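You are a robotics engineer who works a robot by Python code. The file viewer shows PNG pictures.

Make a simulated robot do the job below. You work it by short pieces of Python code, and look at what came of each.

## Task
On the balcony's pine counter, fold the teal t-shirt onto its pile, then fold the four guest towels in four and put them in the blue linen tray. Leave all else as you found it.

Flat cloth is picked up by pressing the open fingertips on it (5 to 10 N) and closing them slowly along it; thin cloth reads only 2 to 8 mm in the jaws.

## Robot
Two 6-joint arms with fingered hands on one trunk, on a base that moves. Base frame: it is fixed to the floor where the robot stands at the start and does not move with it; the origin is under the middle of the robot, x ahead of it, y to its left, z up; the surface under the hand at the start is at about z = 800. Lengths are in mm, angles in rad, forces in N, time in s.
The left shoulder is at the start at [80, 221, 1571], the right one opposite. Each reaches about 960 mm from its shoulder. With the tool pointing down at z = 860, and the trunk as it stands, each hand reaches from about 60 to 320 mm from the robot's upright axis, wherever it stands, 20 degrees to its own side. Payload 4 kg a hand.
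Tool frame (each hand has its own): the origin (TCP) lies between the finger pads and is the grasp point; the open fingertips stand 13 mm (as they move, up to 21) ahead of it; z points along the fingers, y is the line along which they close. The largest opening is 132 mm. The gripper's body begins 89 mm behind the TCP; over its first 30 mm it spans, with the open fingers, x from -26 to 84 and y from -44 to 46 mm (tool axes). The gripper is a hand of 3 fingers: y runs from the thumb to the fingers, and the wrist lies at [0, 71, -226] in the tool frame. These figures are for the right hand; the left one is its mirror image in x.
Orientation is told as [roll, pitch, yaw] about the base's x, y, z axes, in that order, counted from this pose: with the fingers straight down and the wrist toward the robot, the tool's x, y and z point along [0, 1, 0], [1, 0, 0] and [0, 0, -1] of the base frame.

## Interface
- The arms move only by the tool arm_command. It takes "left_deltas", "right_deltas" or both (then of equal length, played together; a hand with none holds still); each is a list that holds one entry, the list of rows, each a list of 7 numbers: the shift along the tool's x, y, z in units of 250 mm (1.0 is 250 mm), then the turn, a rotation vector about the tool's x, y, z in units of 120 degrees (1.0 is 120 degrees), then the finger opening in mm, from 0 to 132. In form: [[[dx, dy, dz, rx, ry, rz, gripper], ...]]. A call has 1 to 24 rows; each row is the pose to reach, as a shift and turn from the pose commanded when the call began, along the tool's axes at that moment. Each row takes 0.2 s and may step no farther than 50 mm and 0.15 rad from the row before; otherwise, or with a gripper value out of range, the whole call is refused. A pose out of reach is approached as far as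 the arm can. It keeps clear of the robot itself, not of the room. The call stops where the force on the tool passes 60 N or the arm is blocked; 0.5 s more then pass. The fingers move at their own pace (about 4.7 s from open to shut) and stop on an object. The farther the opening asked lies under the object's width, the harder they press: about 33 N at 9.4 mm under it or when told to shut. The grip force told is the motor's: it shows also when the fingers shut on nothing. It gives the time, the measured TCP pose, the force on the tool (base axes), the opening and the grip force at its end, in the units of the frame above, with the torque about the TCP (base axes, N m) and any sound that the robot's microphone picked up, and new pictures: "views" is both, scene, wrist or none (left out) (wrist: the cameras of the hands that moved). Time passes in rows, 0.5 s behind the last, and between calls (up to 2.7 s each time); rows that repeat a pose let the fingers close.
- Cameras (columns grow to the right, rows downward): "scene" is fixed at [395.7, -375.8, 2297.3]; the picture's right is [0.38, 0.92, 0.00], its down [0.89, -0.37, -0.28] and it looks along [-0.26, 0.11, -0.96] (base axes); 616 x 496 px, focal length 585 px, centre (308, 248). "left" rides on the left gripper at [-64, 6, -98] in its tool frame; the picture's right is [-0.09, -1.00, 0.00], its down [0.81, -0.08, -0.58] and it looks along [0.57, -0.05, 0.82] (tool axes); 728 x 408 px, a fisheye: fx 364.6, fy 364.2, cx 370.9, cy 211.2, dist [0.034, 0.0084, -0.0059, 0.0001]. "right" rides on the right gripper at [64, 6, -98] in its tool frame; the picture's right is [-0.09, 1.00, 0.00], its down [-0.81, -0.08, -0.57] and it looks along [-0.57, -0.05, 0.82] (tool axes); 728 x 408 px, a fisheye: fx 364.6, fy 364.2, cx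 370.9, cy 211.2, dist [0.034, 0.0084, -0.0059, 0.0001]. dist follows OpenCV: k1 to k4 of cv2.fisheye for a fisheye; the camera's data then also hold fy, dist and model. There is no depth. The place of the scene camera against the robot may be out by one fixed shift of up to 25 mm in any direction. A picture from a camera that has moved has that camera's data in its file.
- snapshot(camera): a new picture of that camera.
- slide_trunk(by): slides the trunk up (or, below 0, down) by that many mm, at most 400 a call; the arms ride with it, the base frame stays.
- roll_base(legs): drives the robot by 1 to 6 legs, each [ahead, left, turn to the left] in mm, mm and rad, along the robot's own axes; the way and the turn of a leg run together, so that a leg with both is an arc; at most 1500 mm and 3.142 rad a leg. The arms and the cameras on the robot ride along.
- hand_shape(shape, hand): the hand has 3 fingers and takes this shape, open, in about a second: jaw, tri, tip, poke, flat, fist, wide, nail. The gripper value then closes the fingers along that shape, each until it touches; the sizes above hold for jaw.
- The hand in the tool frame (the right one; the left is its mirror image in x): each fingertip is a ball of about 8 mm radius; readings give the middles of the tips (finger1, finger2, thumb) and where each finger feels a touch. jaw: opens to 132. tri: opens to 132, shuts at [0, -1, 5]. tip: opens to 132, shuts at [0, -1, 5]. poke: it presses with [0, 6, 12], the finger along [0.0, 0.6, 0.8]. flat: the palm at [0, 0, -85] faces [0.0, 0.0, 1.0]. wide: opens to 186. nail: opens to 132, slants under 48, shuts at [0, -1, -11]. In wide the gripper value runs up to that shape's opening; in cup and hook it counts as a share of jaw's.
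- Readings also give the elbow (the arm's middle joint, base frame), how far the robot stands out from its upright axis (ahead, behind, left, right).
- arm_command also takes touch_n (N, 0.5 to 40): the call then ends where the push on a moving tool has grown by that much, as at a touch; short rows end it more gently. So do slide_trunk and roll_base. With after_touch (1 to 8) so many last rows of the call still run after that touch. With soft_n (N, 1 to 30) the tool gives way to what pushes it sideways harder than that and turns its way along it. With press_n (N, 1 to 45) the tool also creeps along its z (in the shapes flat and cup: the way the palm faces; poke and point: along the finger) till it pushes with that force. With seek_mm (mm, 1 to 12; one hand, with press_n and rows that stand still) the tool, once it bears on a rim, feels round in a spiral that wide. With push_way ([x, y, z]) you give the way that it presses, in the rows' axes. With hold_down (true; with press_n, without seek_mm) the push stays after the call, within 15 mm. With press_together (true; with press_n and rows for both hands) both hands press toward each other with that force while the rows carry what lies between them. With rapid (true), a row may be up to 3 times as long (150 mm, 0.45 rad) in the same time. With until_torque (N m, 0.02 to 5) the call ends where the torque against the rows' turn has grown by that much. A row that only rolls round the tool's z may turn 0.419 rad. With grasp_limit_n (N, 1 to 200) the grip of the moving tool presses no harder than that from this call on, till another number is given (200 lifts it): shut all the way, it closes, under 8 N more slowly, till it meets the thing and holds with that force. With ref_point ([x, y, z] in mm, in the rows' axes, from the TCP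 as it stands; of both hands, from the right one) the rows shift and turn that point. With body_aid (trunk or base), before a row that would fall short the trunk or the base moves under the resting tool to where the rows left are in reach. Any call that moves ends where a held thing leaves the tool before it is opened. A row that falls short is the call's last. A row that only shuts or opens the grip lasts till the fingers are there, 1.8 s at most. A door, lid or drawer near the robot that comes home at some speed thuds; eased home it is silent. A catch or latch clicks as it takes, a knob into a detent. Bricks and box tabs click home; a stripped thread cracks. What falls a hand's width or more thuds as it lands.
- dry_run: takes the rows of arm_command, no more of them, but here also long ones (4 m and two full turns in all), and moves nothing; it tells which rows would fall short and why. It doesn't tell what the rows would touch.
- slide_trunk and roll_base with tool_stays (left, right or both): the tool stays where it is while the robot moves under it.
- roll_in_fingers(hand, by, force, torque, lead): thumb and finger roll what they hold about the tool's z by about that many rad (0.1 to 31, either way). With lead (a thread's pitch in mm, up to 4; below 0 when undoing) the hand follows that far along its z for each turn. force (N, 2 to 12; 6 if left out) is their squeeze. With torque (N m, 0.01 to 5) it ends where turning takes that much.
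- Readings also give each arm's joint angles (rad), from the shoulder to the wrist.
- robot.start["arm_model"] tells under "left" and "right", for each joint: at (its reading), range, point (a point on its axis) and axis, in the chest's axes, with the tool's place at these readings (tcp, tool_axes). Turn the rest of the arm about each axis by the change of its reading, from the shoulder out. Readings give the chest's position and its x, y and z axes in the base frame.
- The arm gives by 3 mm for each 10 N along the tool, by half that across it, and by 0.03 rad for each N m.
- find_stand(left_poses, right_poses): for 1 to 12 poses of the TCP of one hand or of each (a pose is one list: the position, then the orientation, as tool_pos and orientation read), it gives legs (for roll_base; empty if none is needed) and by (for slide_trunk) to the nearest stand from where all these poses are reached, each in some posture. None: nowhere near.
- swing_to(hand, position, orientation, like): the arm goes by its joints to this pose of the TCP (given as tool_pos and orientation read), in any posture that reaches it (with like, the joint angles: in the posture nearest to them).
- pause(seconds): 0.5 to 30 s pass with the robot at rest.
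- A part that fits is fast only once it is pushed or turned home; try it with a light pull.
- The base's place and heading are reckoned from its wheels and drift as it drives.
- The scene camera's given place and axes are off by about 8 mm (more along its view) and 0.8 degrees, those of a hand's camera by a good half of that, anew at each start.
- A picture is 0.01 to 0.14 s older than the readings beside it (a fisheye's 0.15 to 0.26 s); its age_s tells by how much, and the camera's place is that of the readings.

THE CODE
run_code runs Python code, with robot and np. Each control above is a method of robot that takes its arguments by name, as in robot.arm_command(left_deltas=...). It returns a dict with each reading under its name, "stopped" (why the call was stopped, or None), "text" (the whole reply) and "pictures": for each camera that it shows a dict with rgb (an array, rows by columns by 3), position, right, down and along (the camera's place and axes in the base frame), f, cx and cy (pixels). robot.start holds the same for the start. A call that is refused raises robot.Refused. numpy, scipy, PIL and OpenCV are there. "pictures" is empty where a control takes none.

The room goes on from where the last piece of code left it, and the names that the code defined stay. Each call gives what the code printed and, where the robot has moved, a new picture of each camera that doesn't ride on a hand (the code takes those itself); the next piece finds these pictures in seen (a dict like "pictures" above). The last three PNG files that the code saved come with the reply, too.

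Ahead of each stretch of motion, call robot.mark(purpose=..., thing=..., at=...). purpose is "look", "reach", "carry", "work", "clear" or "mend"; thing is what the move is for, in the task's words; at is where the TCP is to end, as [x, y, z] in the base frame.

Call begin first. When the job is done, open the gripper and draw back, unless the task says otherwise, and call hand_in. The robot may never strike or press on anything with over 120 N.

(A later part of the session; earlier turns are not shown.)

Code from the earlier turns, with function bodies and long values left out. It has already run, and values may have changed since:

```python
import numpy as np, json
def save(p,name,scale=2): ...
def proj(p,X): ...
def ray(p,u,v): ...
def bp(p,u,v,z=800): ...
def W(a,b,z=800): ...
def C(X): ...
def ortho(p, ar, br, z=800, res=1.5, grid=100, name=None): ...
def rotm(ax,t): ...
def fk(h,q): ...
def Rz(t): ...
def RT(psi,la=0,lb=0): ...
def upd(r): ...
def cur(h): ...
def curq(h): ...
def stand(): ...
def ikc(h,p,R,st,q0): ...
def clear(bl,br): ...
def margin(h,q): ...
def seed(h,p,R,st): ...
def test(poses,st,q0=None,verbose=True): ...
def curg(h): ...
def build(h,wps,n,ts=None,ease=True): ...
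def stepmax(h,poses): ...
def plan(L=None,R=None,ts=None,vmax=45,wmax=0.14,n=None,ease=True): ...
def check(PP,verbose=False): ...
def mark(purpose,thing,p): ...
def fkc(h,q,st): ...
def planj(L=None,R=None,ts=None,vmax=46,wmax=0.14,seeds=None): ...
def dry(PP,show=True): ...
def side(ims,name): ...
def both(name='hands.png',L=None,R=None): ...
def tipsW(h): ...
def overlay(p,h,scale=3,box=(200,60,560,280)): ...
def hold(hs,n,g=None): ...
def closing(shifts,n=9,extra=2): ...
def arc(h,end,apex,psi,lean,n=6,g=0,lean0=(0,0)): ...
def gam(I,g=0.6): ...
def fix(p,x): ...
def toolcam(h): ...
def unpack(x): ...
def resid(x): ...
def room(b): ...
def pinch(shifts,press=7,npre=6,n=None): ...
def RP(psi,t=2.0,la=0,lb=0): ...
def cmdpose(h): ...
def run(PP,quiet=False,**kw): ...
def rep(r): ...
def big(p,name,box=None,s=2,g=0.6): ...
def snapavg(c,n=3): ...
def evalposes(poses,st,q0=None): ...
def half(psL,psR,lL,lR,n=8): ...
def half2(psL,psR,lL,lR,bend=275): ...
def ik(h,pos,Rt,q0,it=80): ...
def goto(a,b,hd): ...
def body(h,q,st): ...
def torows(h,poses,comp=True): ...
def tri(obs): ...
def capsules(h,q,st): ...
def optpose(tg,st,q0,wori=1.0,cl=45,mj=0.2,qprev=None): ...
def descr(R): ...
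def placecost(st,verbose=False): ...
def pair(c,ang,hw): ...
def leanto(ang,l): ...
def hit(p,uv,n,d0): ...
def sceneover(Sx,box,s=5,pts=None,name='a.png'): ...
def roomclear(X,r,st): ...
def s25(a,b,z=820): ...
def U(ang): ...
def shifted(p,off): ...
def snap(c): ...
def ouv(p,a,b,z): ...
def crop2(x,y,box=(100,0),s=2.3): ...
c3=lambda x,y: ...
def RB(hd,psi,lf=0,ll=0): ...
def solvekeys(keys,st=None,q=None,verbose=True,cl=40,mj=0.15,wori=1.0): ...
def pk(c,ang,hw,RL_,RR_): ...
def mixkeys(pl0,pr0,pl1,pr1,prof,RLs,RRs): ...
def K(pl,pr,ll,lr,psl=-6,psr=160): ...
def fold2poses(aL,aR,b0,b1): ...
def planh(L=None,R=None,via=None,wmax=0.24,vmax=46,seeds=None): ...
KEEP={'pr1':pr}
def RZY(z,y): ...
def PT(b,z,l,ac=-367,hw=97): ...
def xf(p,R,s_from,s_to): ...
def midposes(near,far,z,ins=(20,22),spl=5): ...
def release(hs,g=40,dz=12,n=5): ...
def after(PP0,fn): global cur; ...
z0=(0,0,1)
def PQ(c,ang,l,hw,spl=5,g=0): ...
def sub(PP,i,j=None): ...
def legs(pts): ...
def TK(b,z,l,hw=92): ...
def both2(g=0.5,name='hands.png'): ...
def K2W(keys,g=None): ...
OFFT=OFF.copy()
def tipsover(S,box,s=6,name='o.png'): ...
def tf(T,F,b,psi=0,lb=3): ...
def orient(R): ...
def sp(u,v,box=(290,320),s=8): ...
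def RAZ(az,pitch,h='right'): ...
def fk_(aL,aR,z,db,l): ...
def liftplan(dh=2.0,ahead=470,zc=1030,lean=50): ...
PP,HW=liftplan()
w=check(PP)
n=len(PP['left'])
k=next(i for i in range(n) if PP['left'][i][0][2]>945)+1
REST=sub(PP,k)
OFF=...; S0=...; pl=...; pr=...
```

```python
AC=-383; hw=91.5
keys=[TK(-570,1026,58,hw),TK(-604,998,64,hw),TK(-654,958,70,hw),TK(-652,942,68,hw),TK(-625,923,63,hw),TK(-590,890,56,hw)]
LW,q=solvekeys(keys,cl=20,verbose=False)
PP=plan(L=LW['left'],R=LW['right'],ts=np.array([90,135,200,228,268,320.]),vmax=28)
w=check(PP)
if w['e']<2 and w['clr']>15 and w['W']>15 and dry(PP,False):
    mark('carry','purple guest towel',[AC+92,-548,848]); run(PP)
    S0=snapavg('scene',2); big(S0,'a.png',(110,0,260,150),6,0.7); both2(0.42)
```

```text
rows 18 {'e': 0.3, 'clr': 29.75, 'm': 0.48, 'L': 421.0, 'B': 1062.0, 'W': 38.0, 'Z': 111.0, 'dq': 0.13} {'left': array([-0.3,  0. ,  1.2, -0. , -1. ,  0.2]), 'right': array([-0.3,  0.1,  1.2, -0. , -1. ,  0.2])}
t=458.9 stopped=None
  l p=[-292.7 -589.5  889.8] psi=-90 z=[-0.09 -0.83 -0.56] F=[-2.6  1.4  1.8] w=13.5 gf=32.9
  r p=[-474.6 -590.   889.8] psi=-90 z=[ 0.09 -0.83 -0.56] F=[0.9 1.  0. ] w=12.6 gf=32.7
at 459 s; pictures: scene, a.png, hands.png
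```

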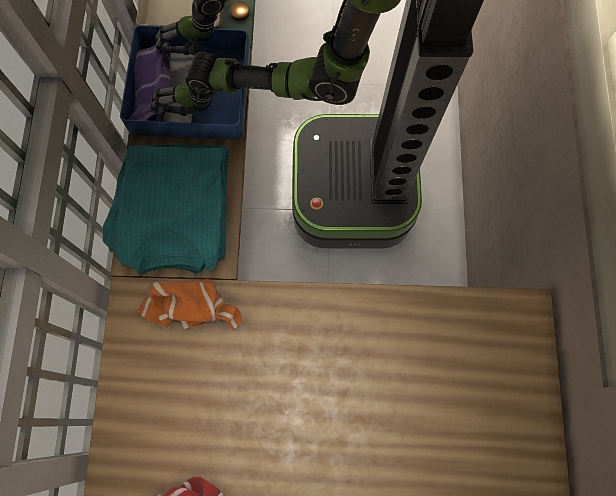

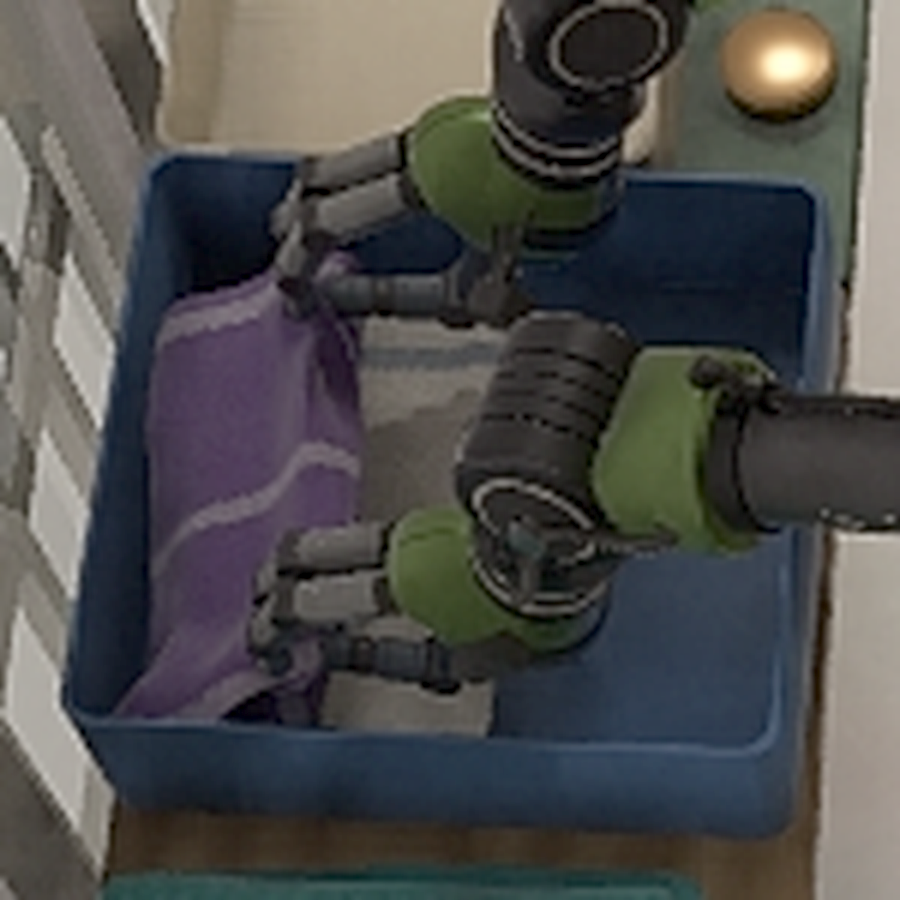

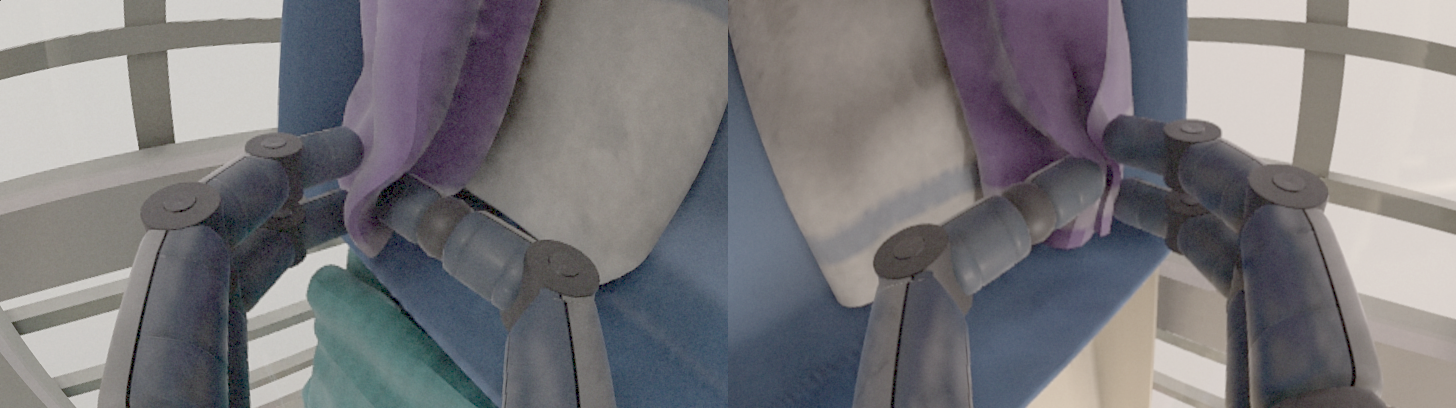

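```python
P0=plan(**K2W([TK(-564,868,50,hw),TK(-545,856,46,hw)]),vmax=18)
P1=after(P0,lambda:plan(**K2W([TK(-540,866,40,hw)],46),n=6,ease=False))
PP=after(P1,lambda:plan(**K2W([TK(-524,896,36,96),TK(-490,965,38,110),TK(-470,1010,42,125)],46),vmax=40))
w=check(PP)
if w['e']<2 and w['clr']>15 and dry(PP,False):
    run(P0); mark('clear','purple guest towel',[AC+125,-470,1010]); run(sub(PP,len(P0['left'])))
    S0=snapavg('scene',3); big(S0,'o.png',(110,0,260,150),6,0.7); both2()
```

```text
rows 20 {'e': 0.28, 'clr': 29.3, 'm': 0.33, 'L': 421.0, 'B': 1067.0, 'W': 106.0, 'Z': 93.0, 'dq': 0.18} {'left': array([-0.2, -0.3,  2. ,  0.1, -1.7,  0.2]), 'right': array([-0.3, -0.2,  1.9,  0.1, -1.7,  0.2])}
t=460.4 stopped=None
  l p=[-291.6 -544.7  856.5] psi=-90 z=[-0.09 -0.71 -0.69] F=[-3.2  0.6  1.7] w=13.5 gf=33.5
  r p=[-475.1 -545.2  855.9] psi=-90 z=[ 0.09 -0.71 -0.69] F=[ 1.  -0.2  0.7] w=12.3 gf=32.7 
t=464.0 stopped=None
  l p=[-259.2 -469.5 1011.2] psi=-90 z=[-0.08 -0.67 -0.74] F=[-2.2  1.4  1.3] w=46.5 gf=0.1
  r p=[-507.3 -468.8 1010.1] psi=-90 z=[ 0.09 -0.67 -0.74] F=[0.6 0.7 0.2] w=45.6 gf=0.0
at 464 s; pictures: scene, o.png, hands.png
```

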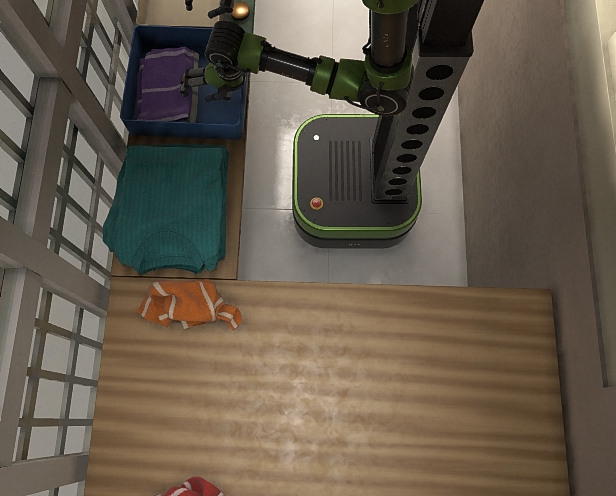

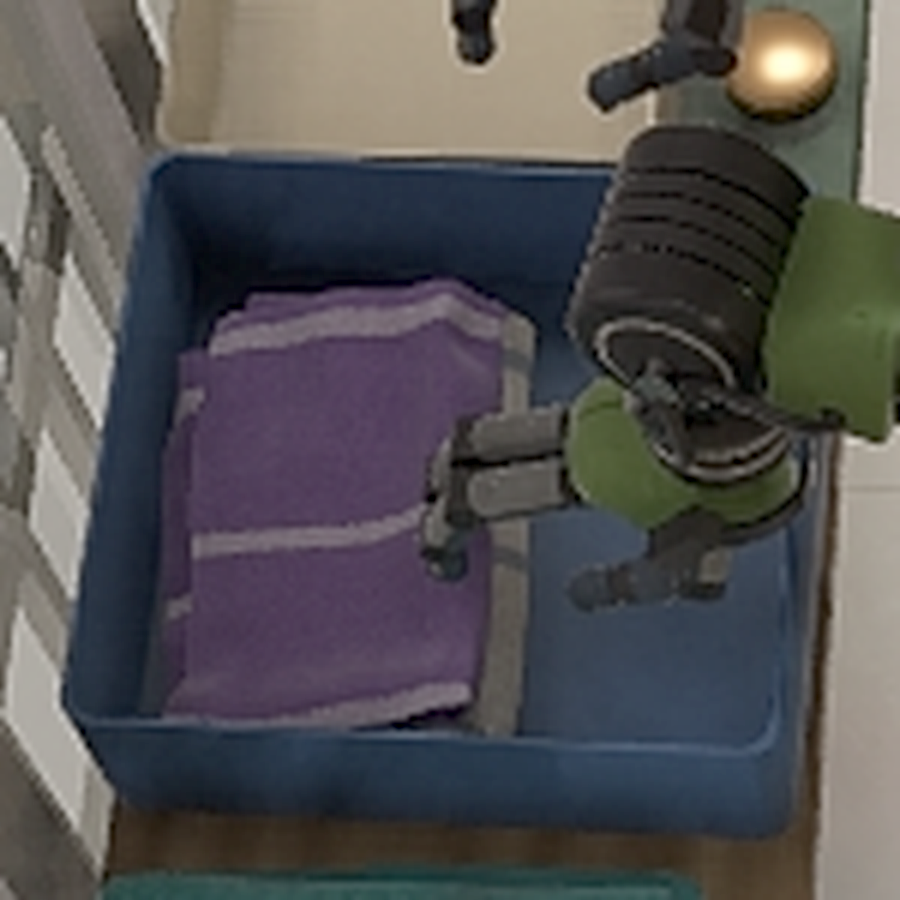

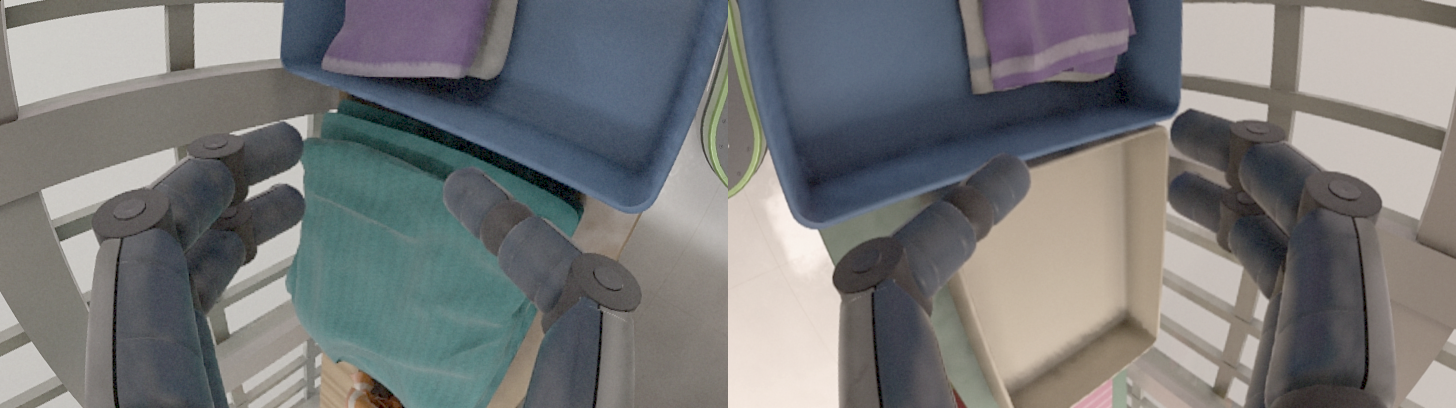

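```python
mark('reach','orange guest towel',[383,-220,1010])
r=upd(robot.roll_base(legs=legs([(-230,0,-48),(-72,-62,-6)]))); rep(r); print(stand())
OFF=np.array([6.5,-10,0.]); S0=snapavg('scene',6); pr=snapavg('right',3)
tipsover(S0,(250,310,440,410),5,'b.png'); ortho(S0,(160,340),(-660,-330),820,0.25,20).save('o.png'); big(pr,'a.png',None,2,0.7)
```

```text
t=468.6 stopped=None
  l p=[ 393.5   50.8 1011.4] psi=-2 z=[ 0.66 -0.11 -0.74] F=[-1.5 -2.1  1. ] w=46.5 gf=0.0
  r p=[ 384.3 -197.2 1010.5] psi=-2 z=[ 0.67  0.06 -0.74] F=[-0.8  0.5  0.3] w=45.6 gf=0.1 
(np.float64(-69.03536239994052), np.float64(-58.487338273415034), np.float64(-3.4592699457925944), np.float64(1585.7))
at 469 s; pictures: scene, b.png, o.png, a.png
```

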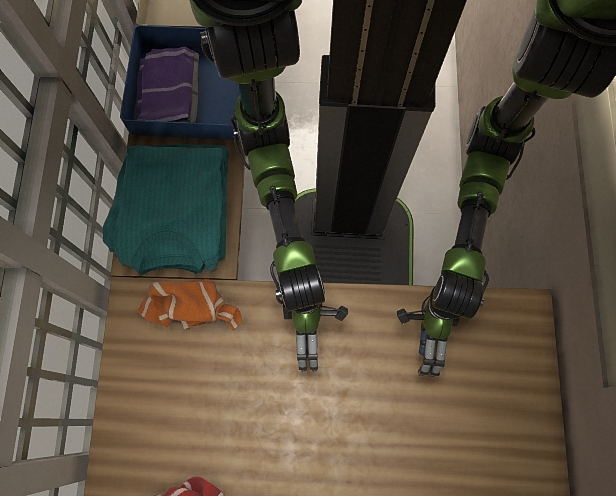

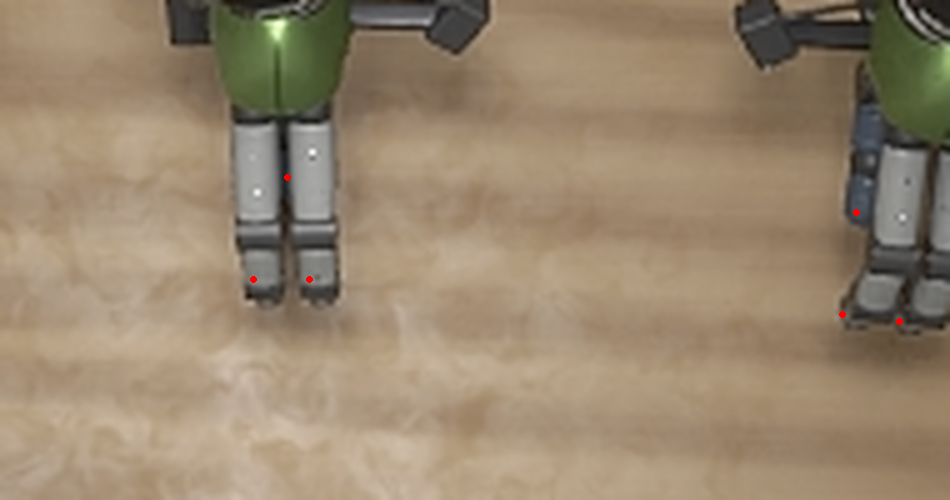

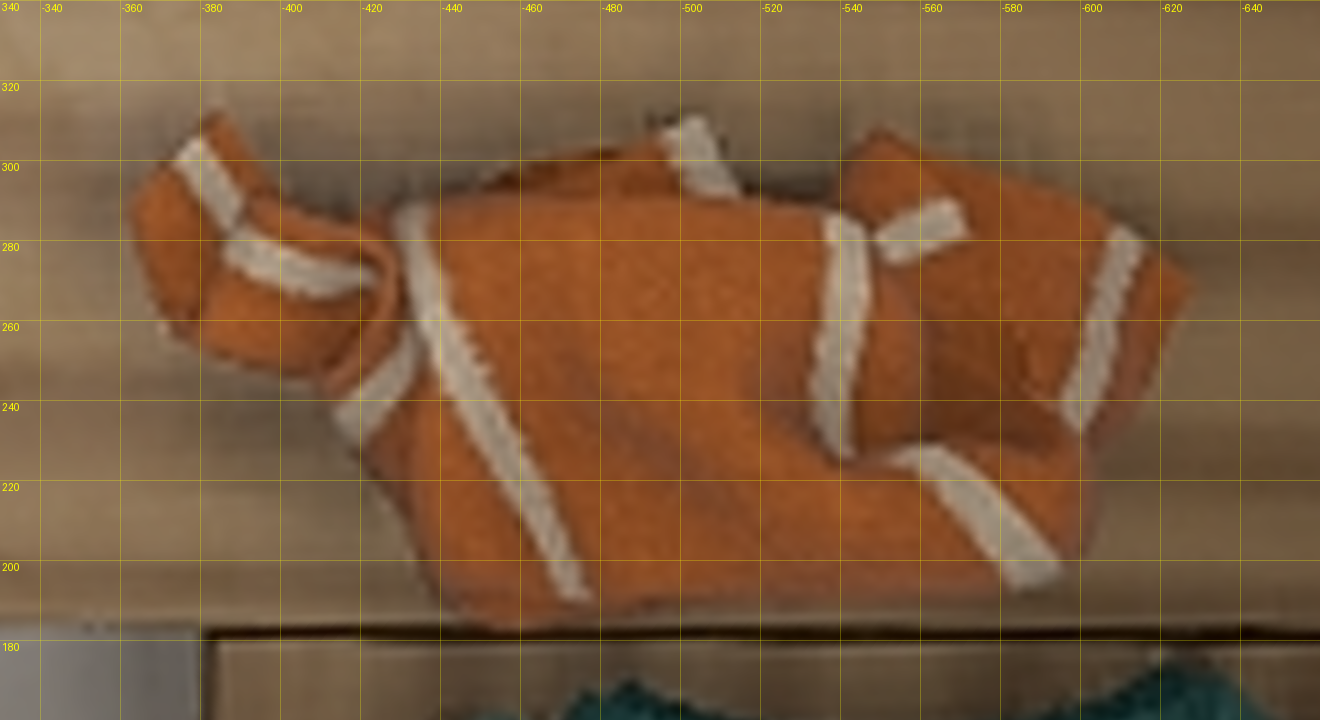

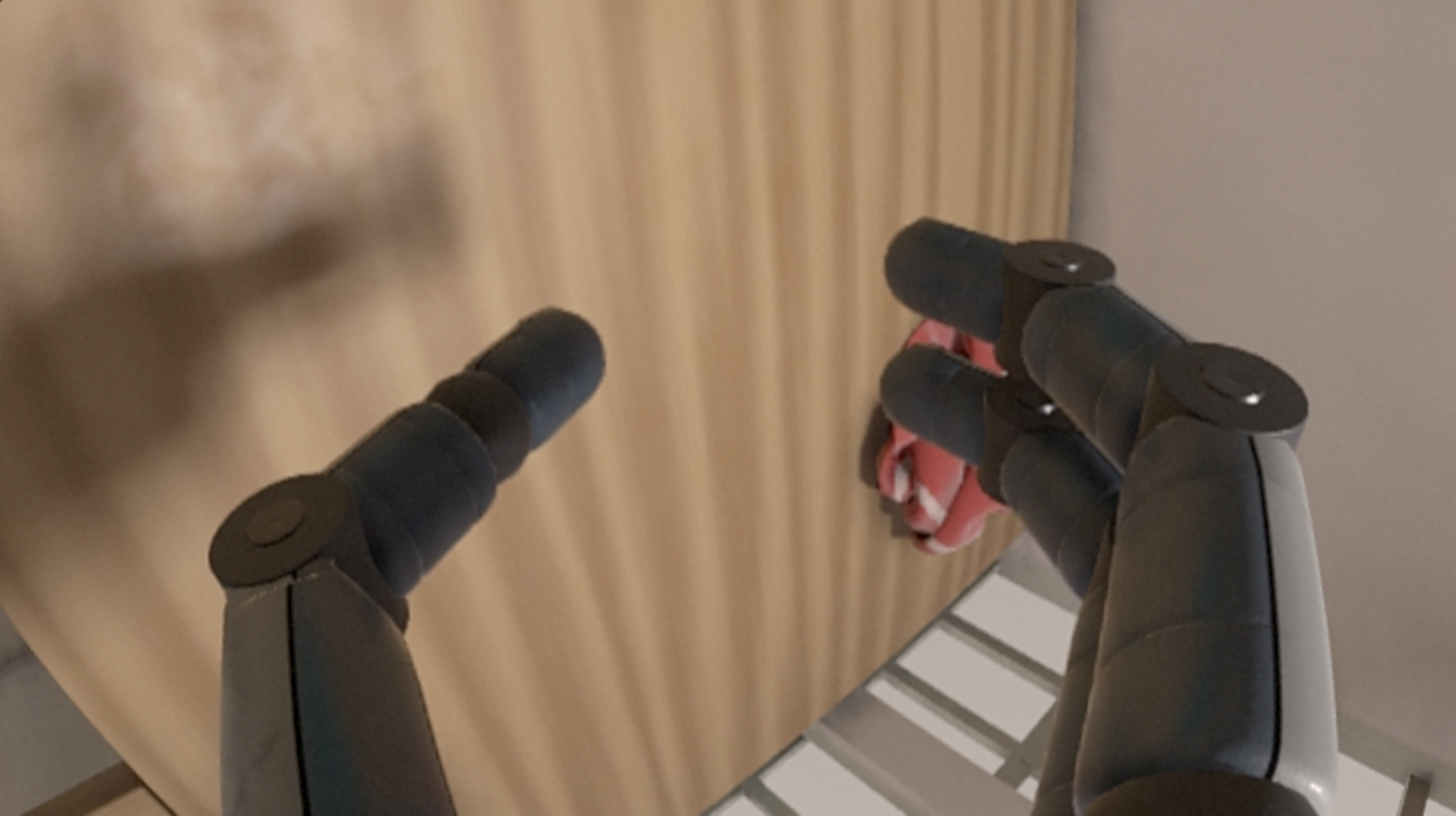

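```python
S1=shifted(S0,np.array([4,-6,0.])-OFF); p1=KEEP['pr1']
def o2px(a,b): return ouv(S0,a,b,820)
for nm,ab,uv in [('corner',(312,-385),(170,455)),('stripe end',(304,-378),(128,468)),('fold end',(289,-363),(57,497)),('short dive',(290,-394),(186,532)),('stripe dive',(284,-387),(140,550)),('fold near',(256,-372),(55,635)),('band top',(275,-427),(262,625))]:
    X,res=tri([(S1,o2px(*ab)),(p1,(320+uv[0]/3,60+uv[1]/3))]); print(nm,X+[2.5,-8,0],res)
OFF=np.array([6.5,-14,0.])
big(p1,'a.png',(320,190,440,320),8,0.6)
```

```text
corner [ 305.4 -393.3  777.6] [1.7, 1.7]
stripe end [ 300.7 -381.5  810.6] [2.6, 2.6]
fold end [ 288.6 -365.3  830.5] [2.1, 2.1]
short dive [ 285.7 -403.2  789.3] [0.9, 0.9]
stripe dive [ 280.3 -392.3  807.1] [1.8, 1.8]
fold near [ 257.9 -375.3  842.1] [2.9, 2.9]
band top [ 270.  -435.3  793.4] [0.8, 0.8]
at 469 s; pictures: a.png
```

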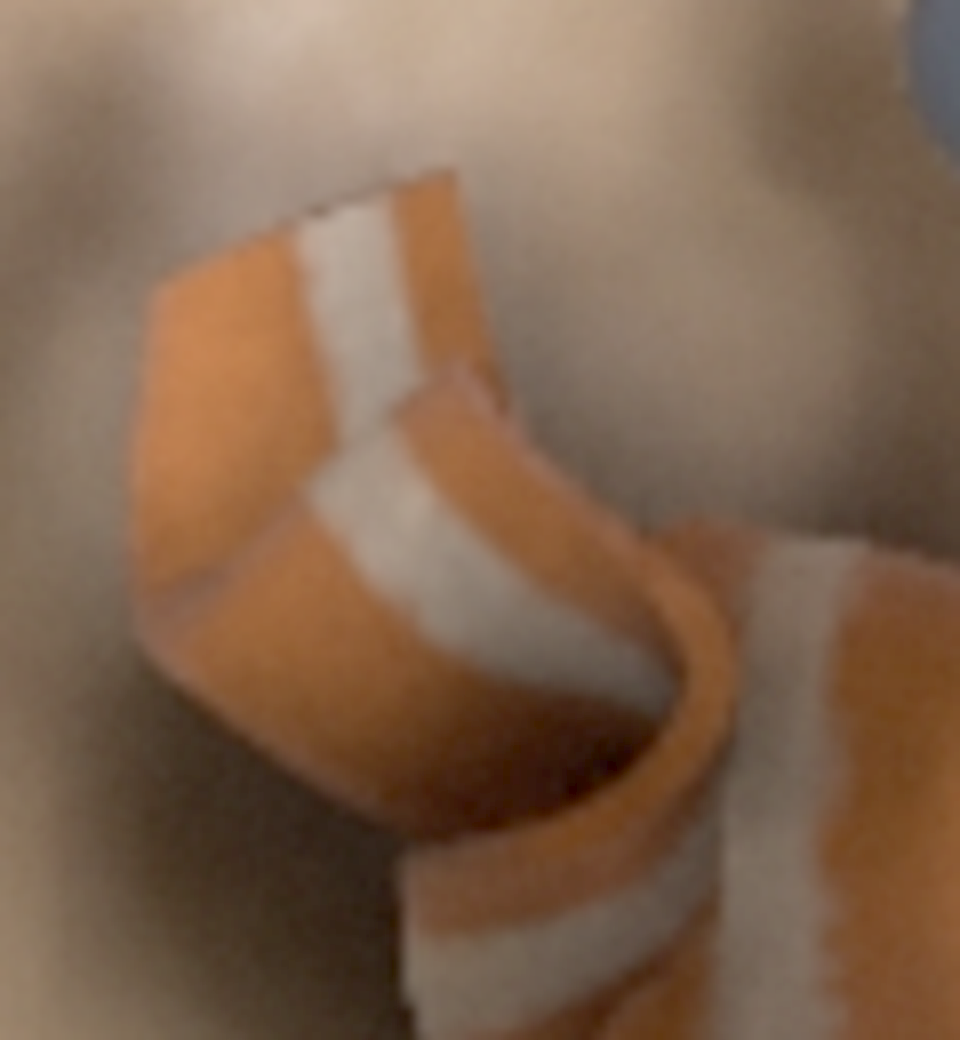

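```python
keys=[{'left':((335,-20,1130),RT(30,-48,48),44),'right':((300,-560,925),RT(64,0,0),36)}]
LW,q=solvekeys(keys)
test([{'right':(np.array([262,-603,817.]),RP(64,2))},{'right':(np.array([295,-390,830.]),RP(123,20))}],stand(),q)
PP=planh(L=LW['left'],R=LW['right'],seeds={h:[q[h]] for h in q},wmax=0.14)
w=check(PP)
if w['e']<2 and w['clr']>25 and w['W']>25 and dry(PP,False):
    mark('reach','orange guest towel',[300,-560,925]); run(PP)
    pr=snapavg('right',3); big(pr,'a.png',None,2,0.7); pl=snapavg('left',4); big(pl,'b.png',(540,50,728,220),6,0.7)
```

```text
0 [('l', [335, -20, 1130], (30, -48, 48), [0.1, -0.4, 2.1, 1.1, -1.7, 0.2]), ('r', [300, -560, 925], (64, 0, 0), [0.5, 0.1, 1.4, -0.7, -1.4, -1.6])] 302
r [ 262 -603  817] e=0 q=[ 0.7  0.2  1.  -0.7 -1.1 -1.5] m=0.93 {'L': 664, 'B': 625, 'W': 36, 'Z': 89}
r [ 295 -390  830] e=0 q=[ 0.3 -0.1  1.3 -0.2 -1.  -2.4] m=0.60 {'L': 664, 'B': 613, 'W': 228, 'Z': 95}
rows 14 {'e': 0.03, 'clr': 112.83, 'm': 0.24, 'L': 207.0, 'B': 553.0, 'W': 80.0, 'Z': 197.0, 'dq': 0.19} {'left': array([ 0.1, -0.4,  2.1,  1.1, -1.7,  0.2]), 'right': array([ 0.5,  0.1,  1.4, -0.7, -1.4, -1.6])}
t=472.1 stopped=None
  l p=[ 335.7  -20.  1130.2] psi=39 z=[ 0.66 -0.66 -0.37] F=[-1.8 -2.7  1.4] w=44.7 gf=0.1
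  r p=[ 300.7 -559.9  924.6] psi=64 z=[-0.  0. -1.] F=[-0.3  0.3  0.6] w=35.1 gf=0.0
at 472 s; pictures: scene, a.png, b.png
```

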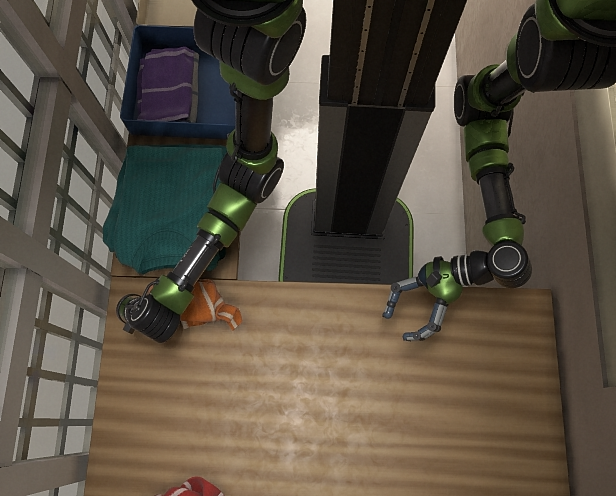

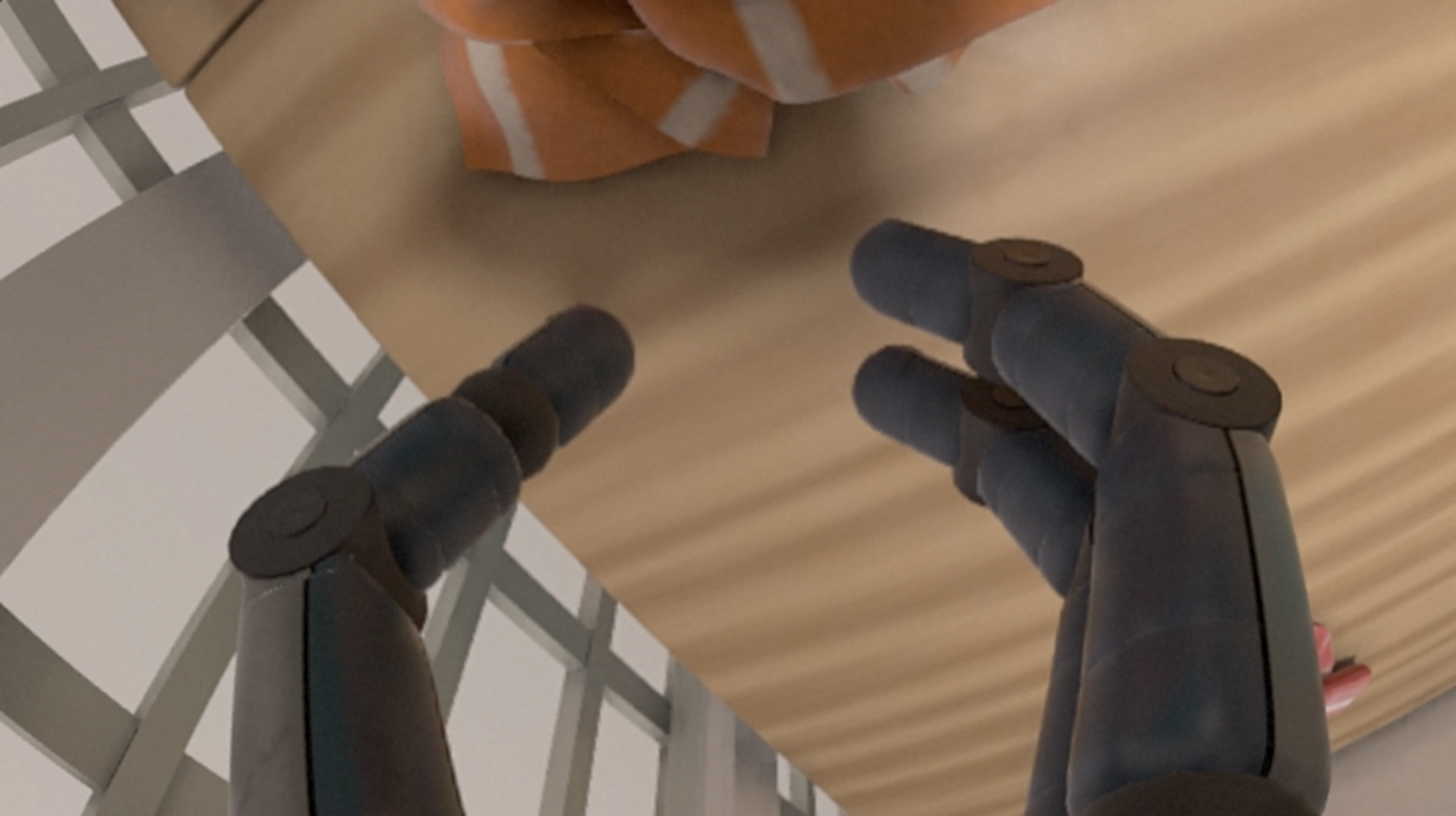

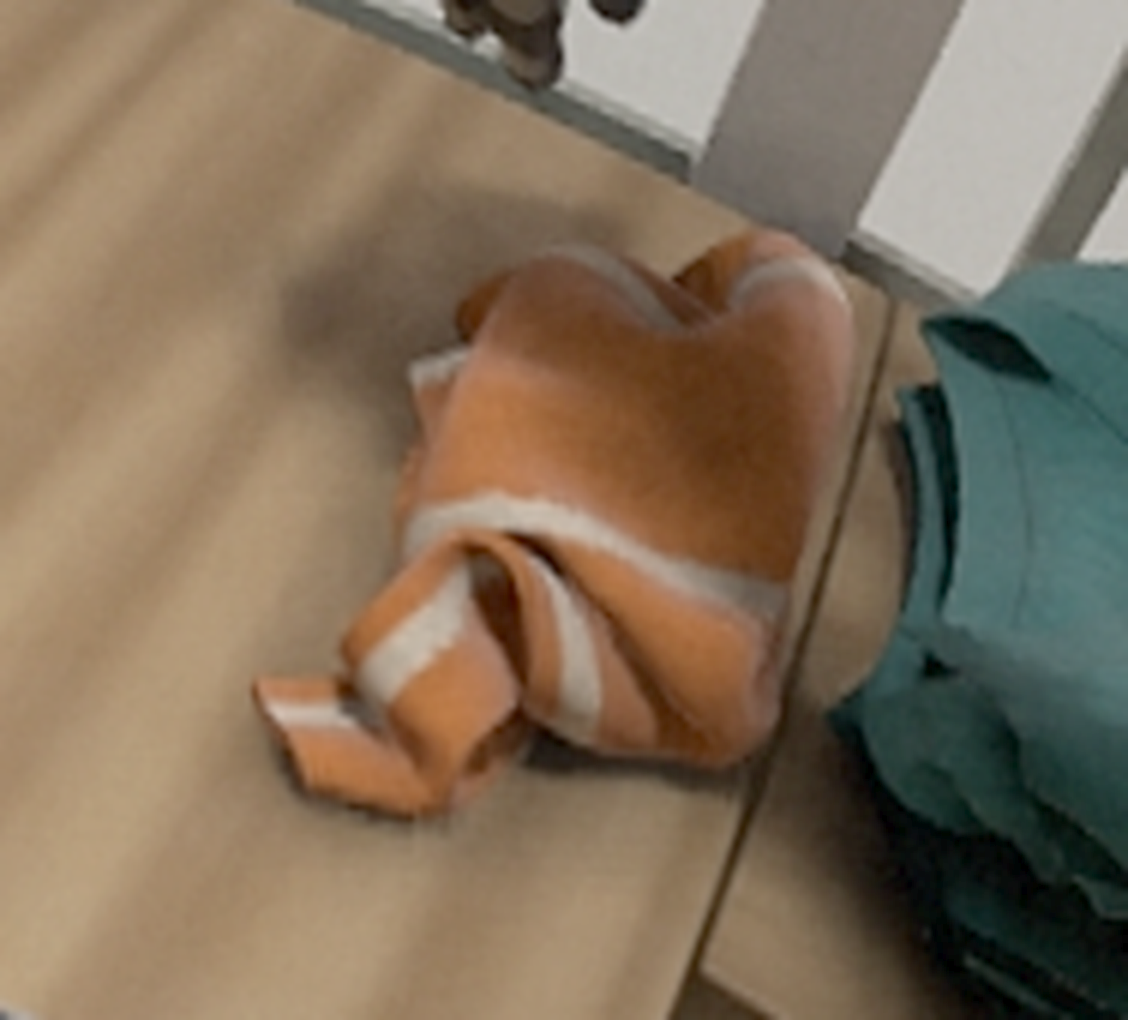

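```python
S2=shifted(S0,np.array([0,-4,0.]))
def o2(a,b): return ouv(S2,a,b-4,820)
for nm,ab,uv in [('corner',(268,-629),(466,168)),('stripe end',(282,-612),(528,178)),('loop',(307,-549),(767,155)),('stripe2 end',(286,-570),(672,137)),('stripe near',(234,-600),(483,42)),('edge near',(232,-608),(445,35))]:
    print(nm,tri([(S2,o2(*ab)),(pr,(uv[0]/2,uv[1]/2))]))
print('left flap',tri([(S2,o2(312,-385)),(pl,(540+254/6,50+680/6))]),tri([(S2,o2(289,-363)),(pl,(540+305/6,50+785/6))]))
print('facet edge',[hit(pr,(u/2,v/2),z0,815).tolist() for u,v in ((535,45),(600,90),(660,130))])
big(pr,'a.png',(200,0,420,110),6,0.55)
```

```text
corner (array([ 256.5, -652.2,  764.9]), [3.3, 3.3])
stripe end (array([ 272.4, -634. ,  766.2]), [2.5, 2.5])
loop (array([ 303.8, -555.3,  801.7]), [2.3, 2.3])
stripe2 end (array([ 283. , -577. ,  802.1]), [1.7, 1.7])
stripe near (array([ 218.7, -626.5,  743.6]), [1.1, 1.1])
edge near (array([ 210.6, -638.4,  736.7]), [5.7, 5.7])
left flap (array([ 304.3, -392.3,  805.2]), [5.9, 5.9]) (array([ 280.6, -370. ,  804.1]), [6.0, 6.0])
facet edge [[237.0, -591.0, 815.0], [258.0, -583.0, 815.0], [278.0, -574.0, 815.0]]
at 472 s; pictures: a.png
```

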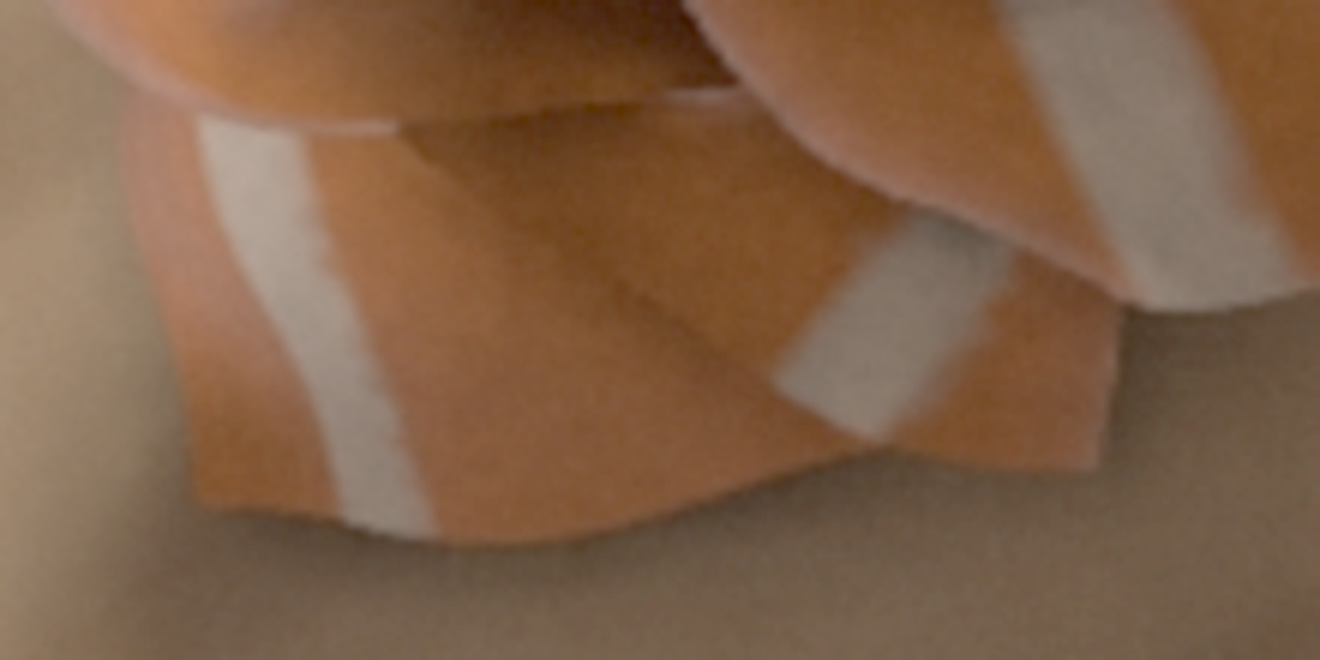

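```python
for nm,ab,uv in [('corner',(268,-629),(466,168)),('stripe end',(282,-612),(528,178)),('loop',(307,-549),(767,155)),('stripe2 end',(286,-570),(672,137)),('stripe near',(234,-600),(483,42)),('edge near',(232,-608),(445,35))]:
    print(nm,[(hit(pr,(uv[0]/2,uv[1]/2),z0,z)[:2].tolist(),hit(S2,o2(*ab),z0,z)[:2].tolist()) for z in (804,815)])
gam(ortho(pr,(200,330),(-670,-520),806,0.17,10),0.6).save('o.png')
```

```text
corner [([254.0, -636.0], [267.0, -636.0]), ([254.0, -631.0], [268.0, -633.0])]
stripe end [([269.0, -621.0], [281.0, -619.0]), ([268.0, -617.0], [283.0, -616.0])]
loop [([303.0, -553.0], [306.0, -556.0]), ([300.0, -552.0], [308.0, -553.0])]
stripe2 end [([283.0, -575.0], [285.0, -577.0]), ([281.0, -573.0], [287.0, -574.0])]
stripe near [([225.0, -607.0], [232.0, -607.0]), ([227.0, -603.0], [234.0, -604.0])]
edge near [([216.0, -615.0], [230.0, -615.0]), ([218.0, -611.0], [232.0, -612.0])]
at 472 s; pictures: o.png
```

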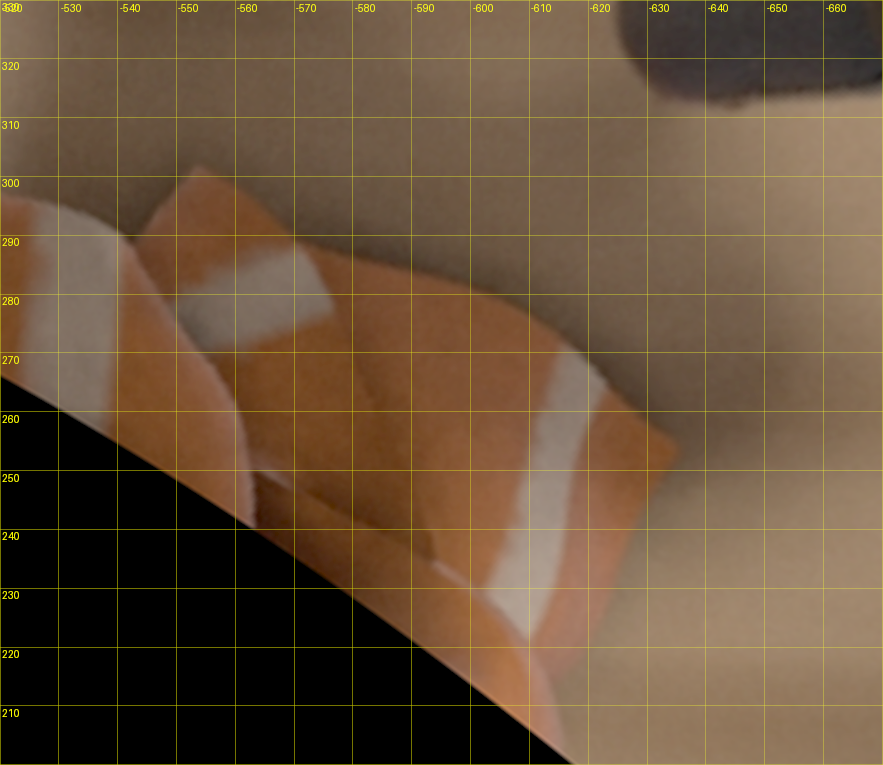

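```python
Rg=RP(60,3); tg=np.array([247,-619,823.])
PP=plan(R=[(tg+[8,-2,50],Rg,27),(tg,Rg,27)],vmax=28)
w=check(PP)
if w['e']<2 and w['W']>15 and dry(PP,False):
    mark('reach','orange guest towel',tg); run(PP,quiet=True)
    pr=snapavg('right',2); big(pr,'b.png',None,1.5,0.6)
    r=pinch({'right':(0,0)},press=7,npre=4,n=7)
    pr=snapavg('right',2); big(pr,'a.png',None,1.5,0.6)
```

```text
rows 8 {'e': 0.22, 'clr': 305.86, 'm': 0.61, 'L': 207.0, 'B': 593.0, 'W': 19.0, 'Z': 95.0, 'dq': 0.07} {'right': array([ 0.7,  0.2,  1. , -0.7, -1.1, -1.5])}
t=478.9 stopped=None
  l p=[ 335.6  -19.7 1130. ] psi=39 z=[ 0.65 -0.66 -0.37] F=[-1.8 -2.3  1.6] w=44.7 gf=0.0
  r p=[ 248.1 -619.   813.5] psi=60 z=[ 0.03  0.04 -1.  ] F=[0.  0.9 7. ] w=4.5 gf=33.2
at 479 s; pictures: scene, b.png, a.png
```

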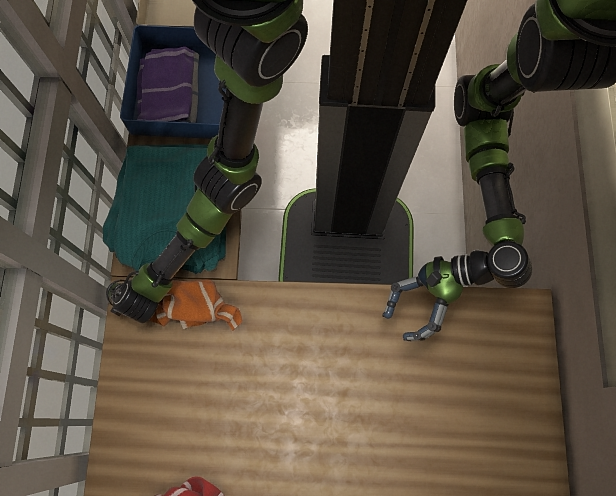

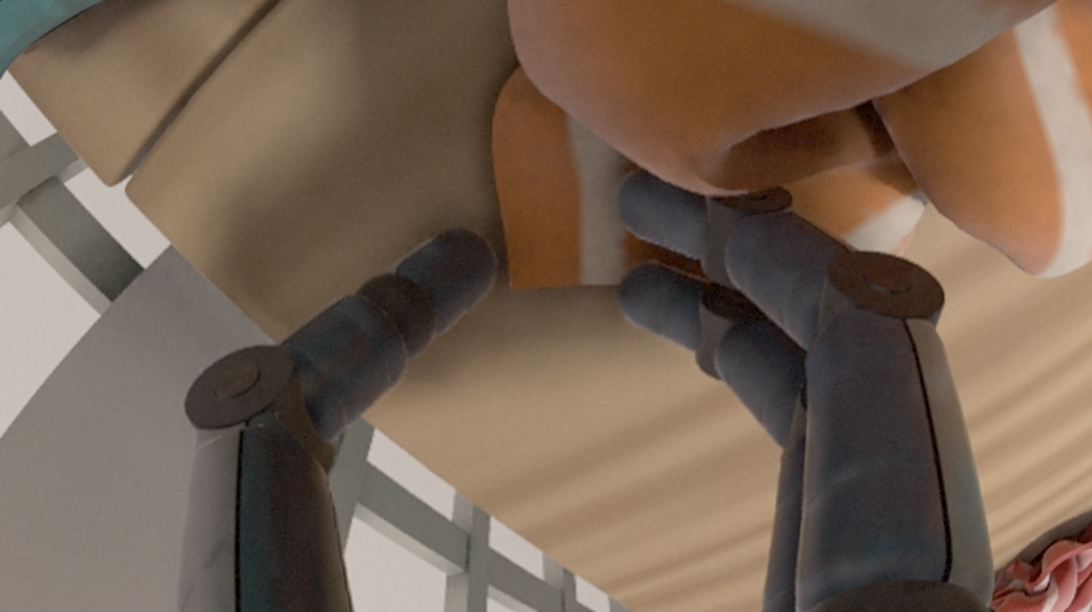

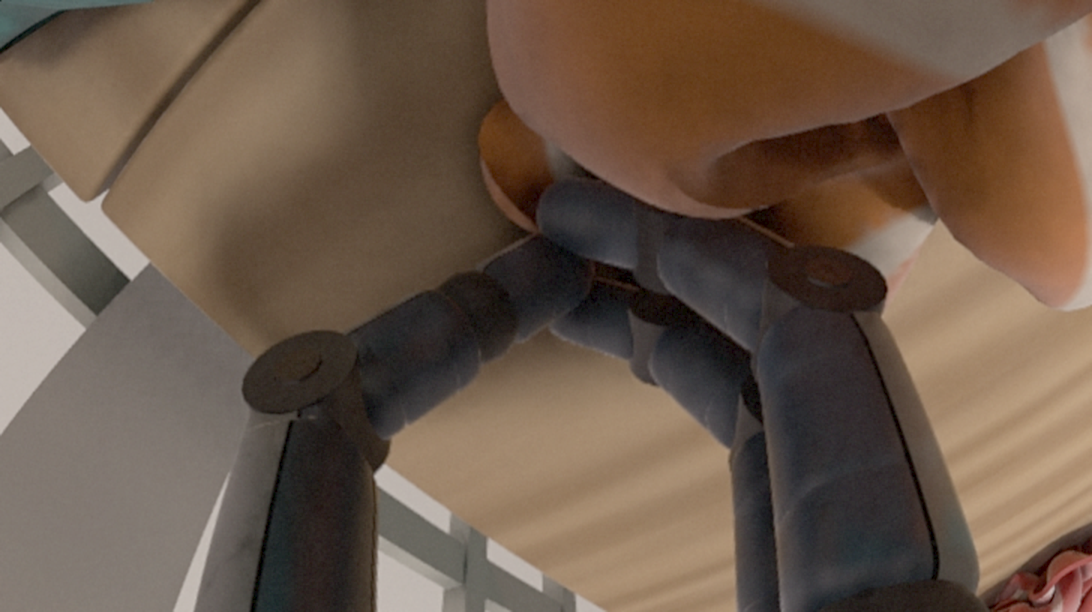

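```python
p,R=cur('right')
PP=plan(R=[(p+[6,0,20],R,0),(p+[26,4,50],R,0)],vmax=16)
mark('carry','orange guest towel',p+[26,4,50]); r=run(PP); print(r['right_fingertips'])
pr=snapavg('right',3); big(pr,'a.png',None,2,0.55)
```

```text
t=480.8 stopped=None
  l p=[ 335.8  -20.1 1130.1] psi=39 z=[ 0.65 -0.66 -0.38] F=[-2.1 -2.1  1.6] w=44.7 gf=0.0
  r p=[ 273.3 -614.1  863.2] psi=60 z=[ 0.03  0.04 -1.  ] F=[0.1 0.1 0.1] w=3.9 gf=33.1 
[[12.2, 4.4, 1.2], [-11.9, 1.1, 2.4], [0.6, 0.2, -0.6]]
at 481 s; pictures: scene, a.png
```

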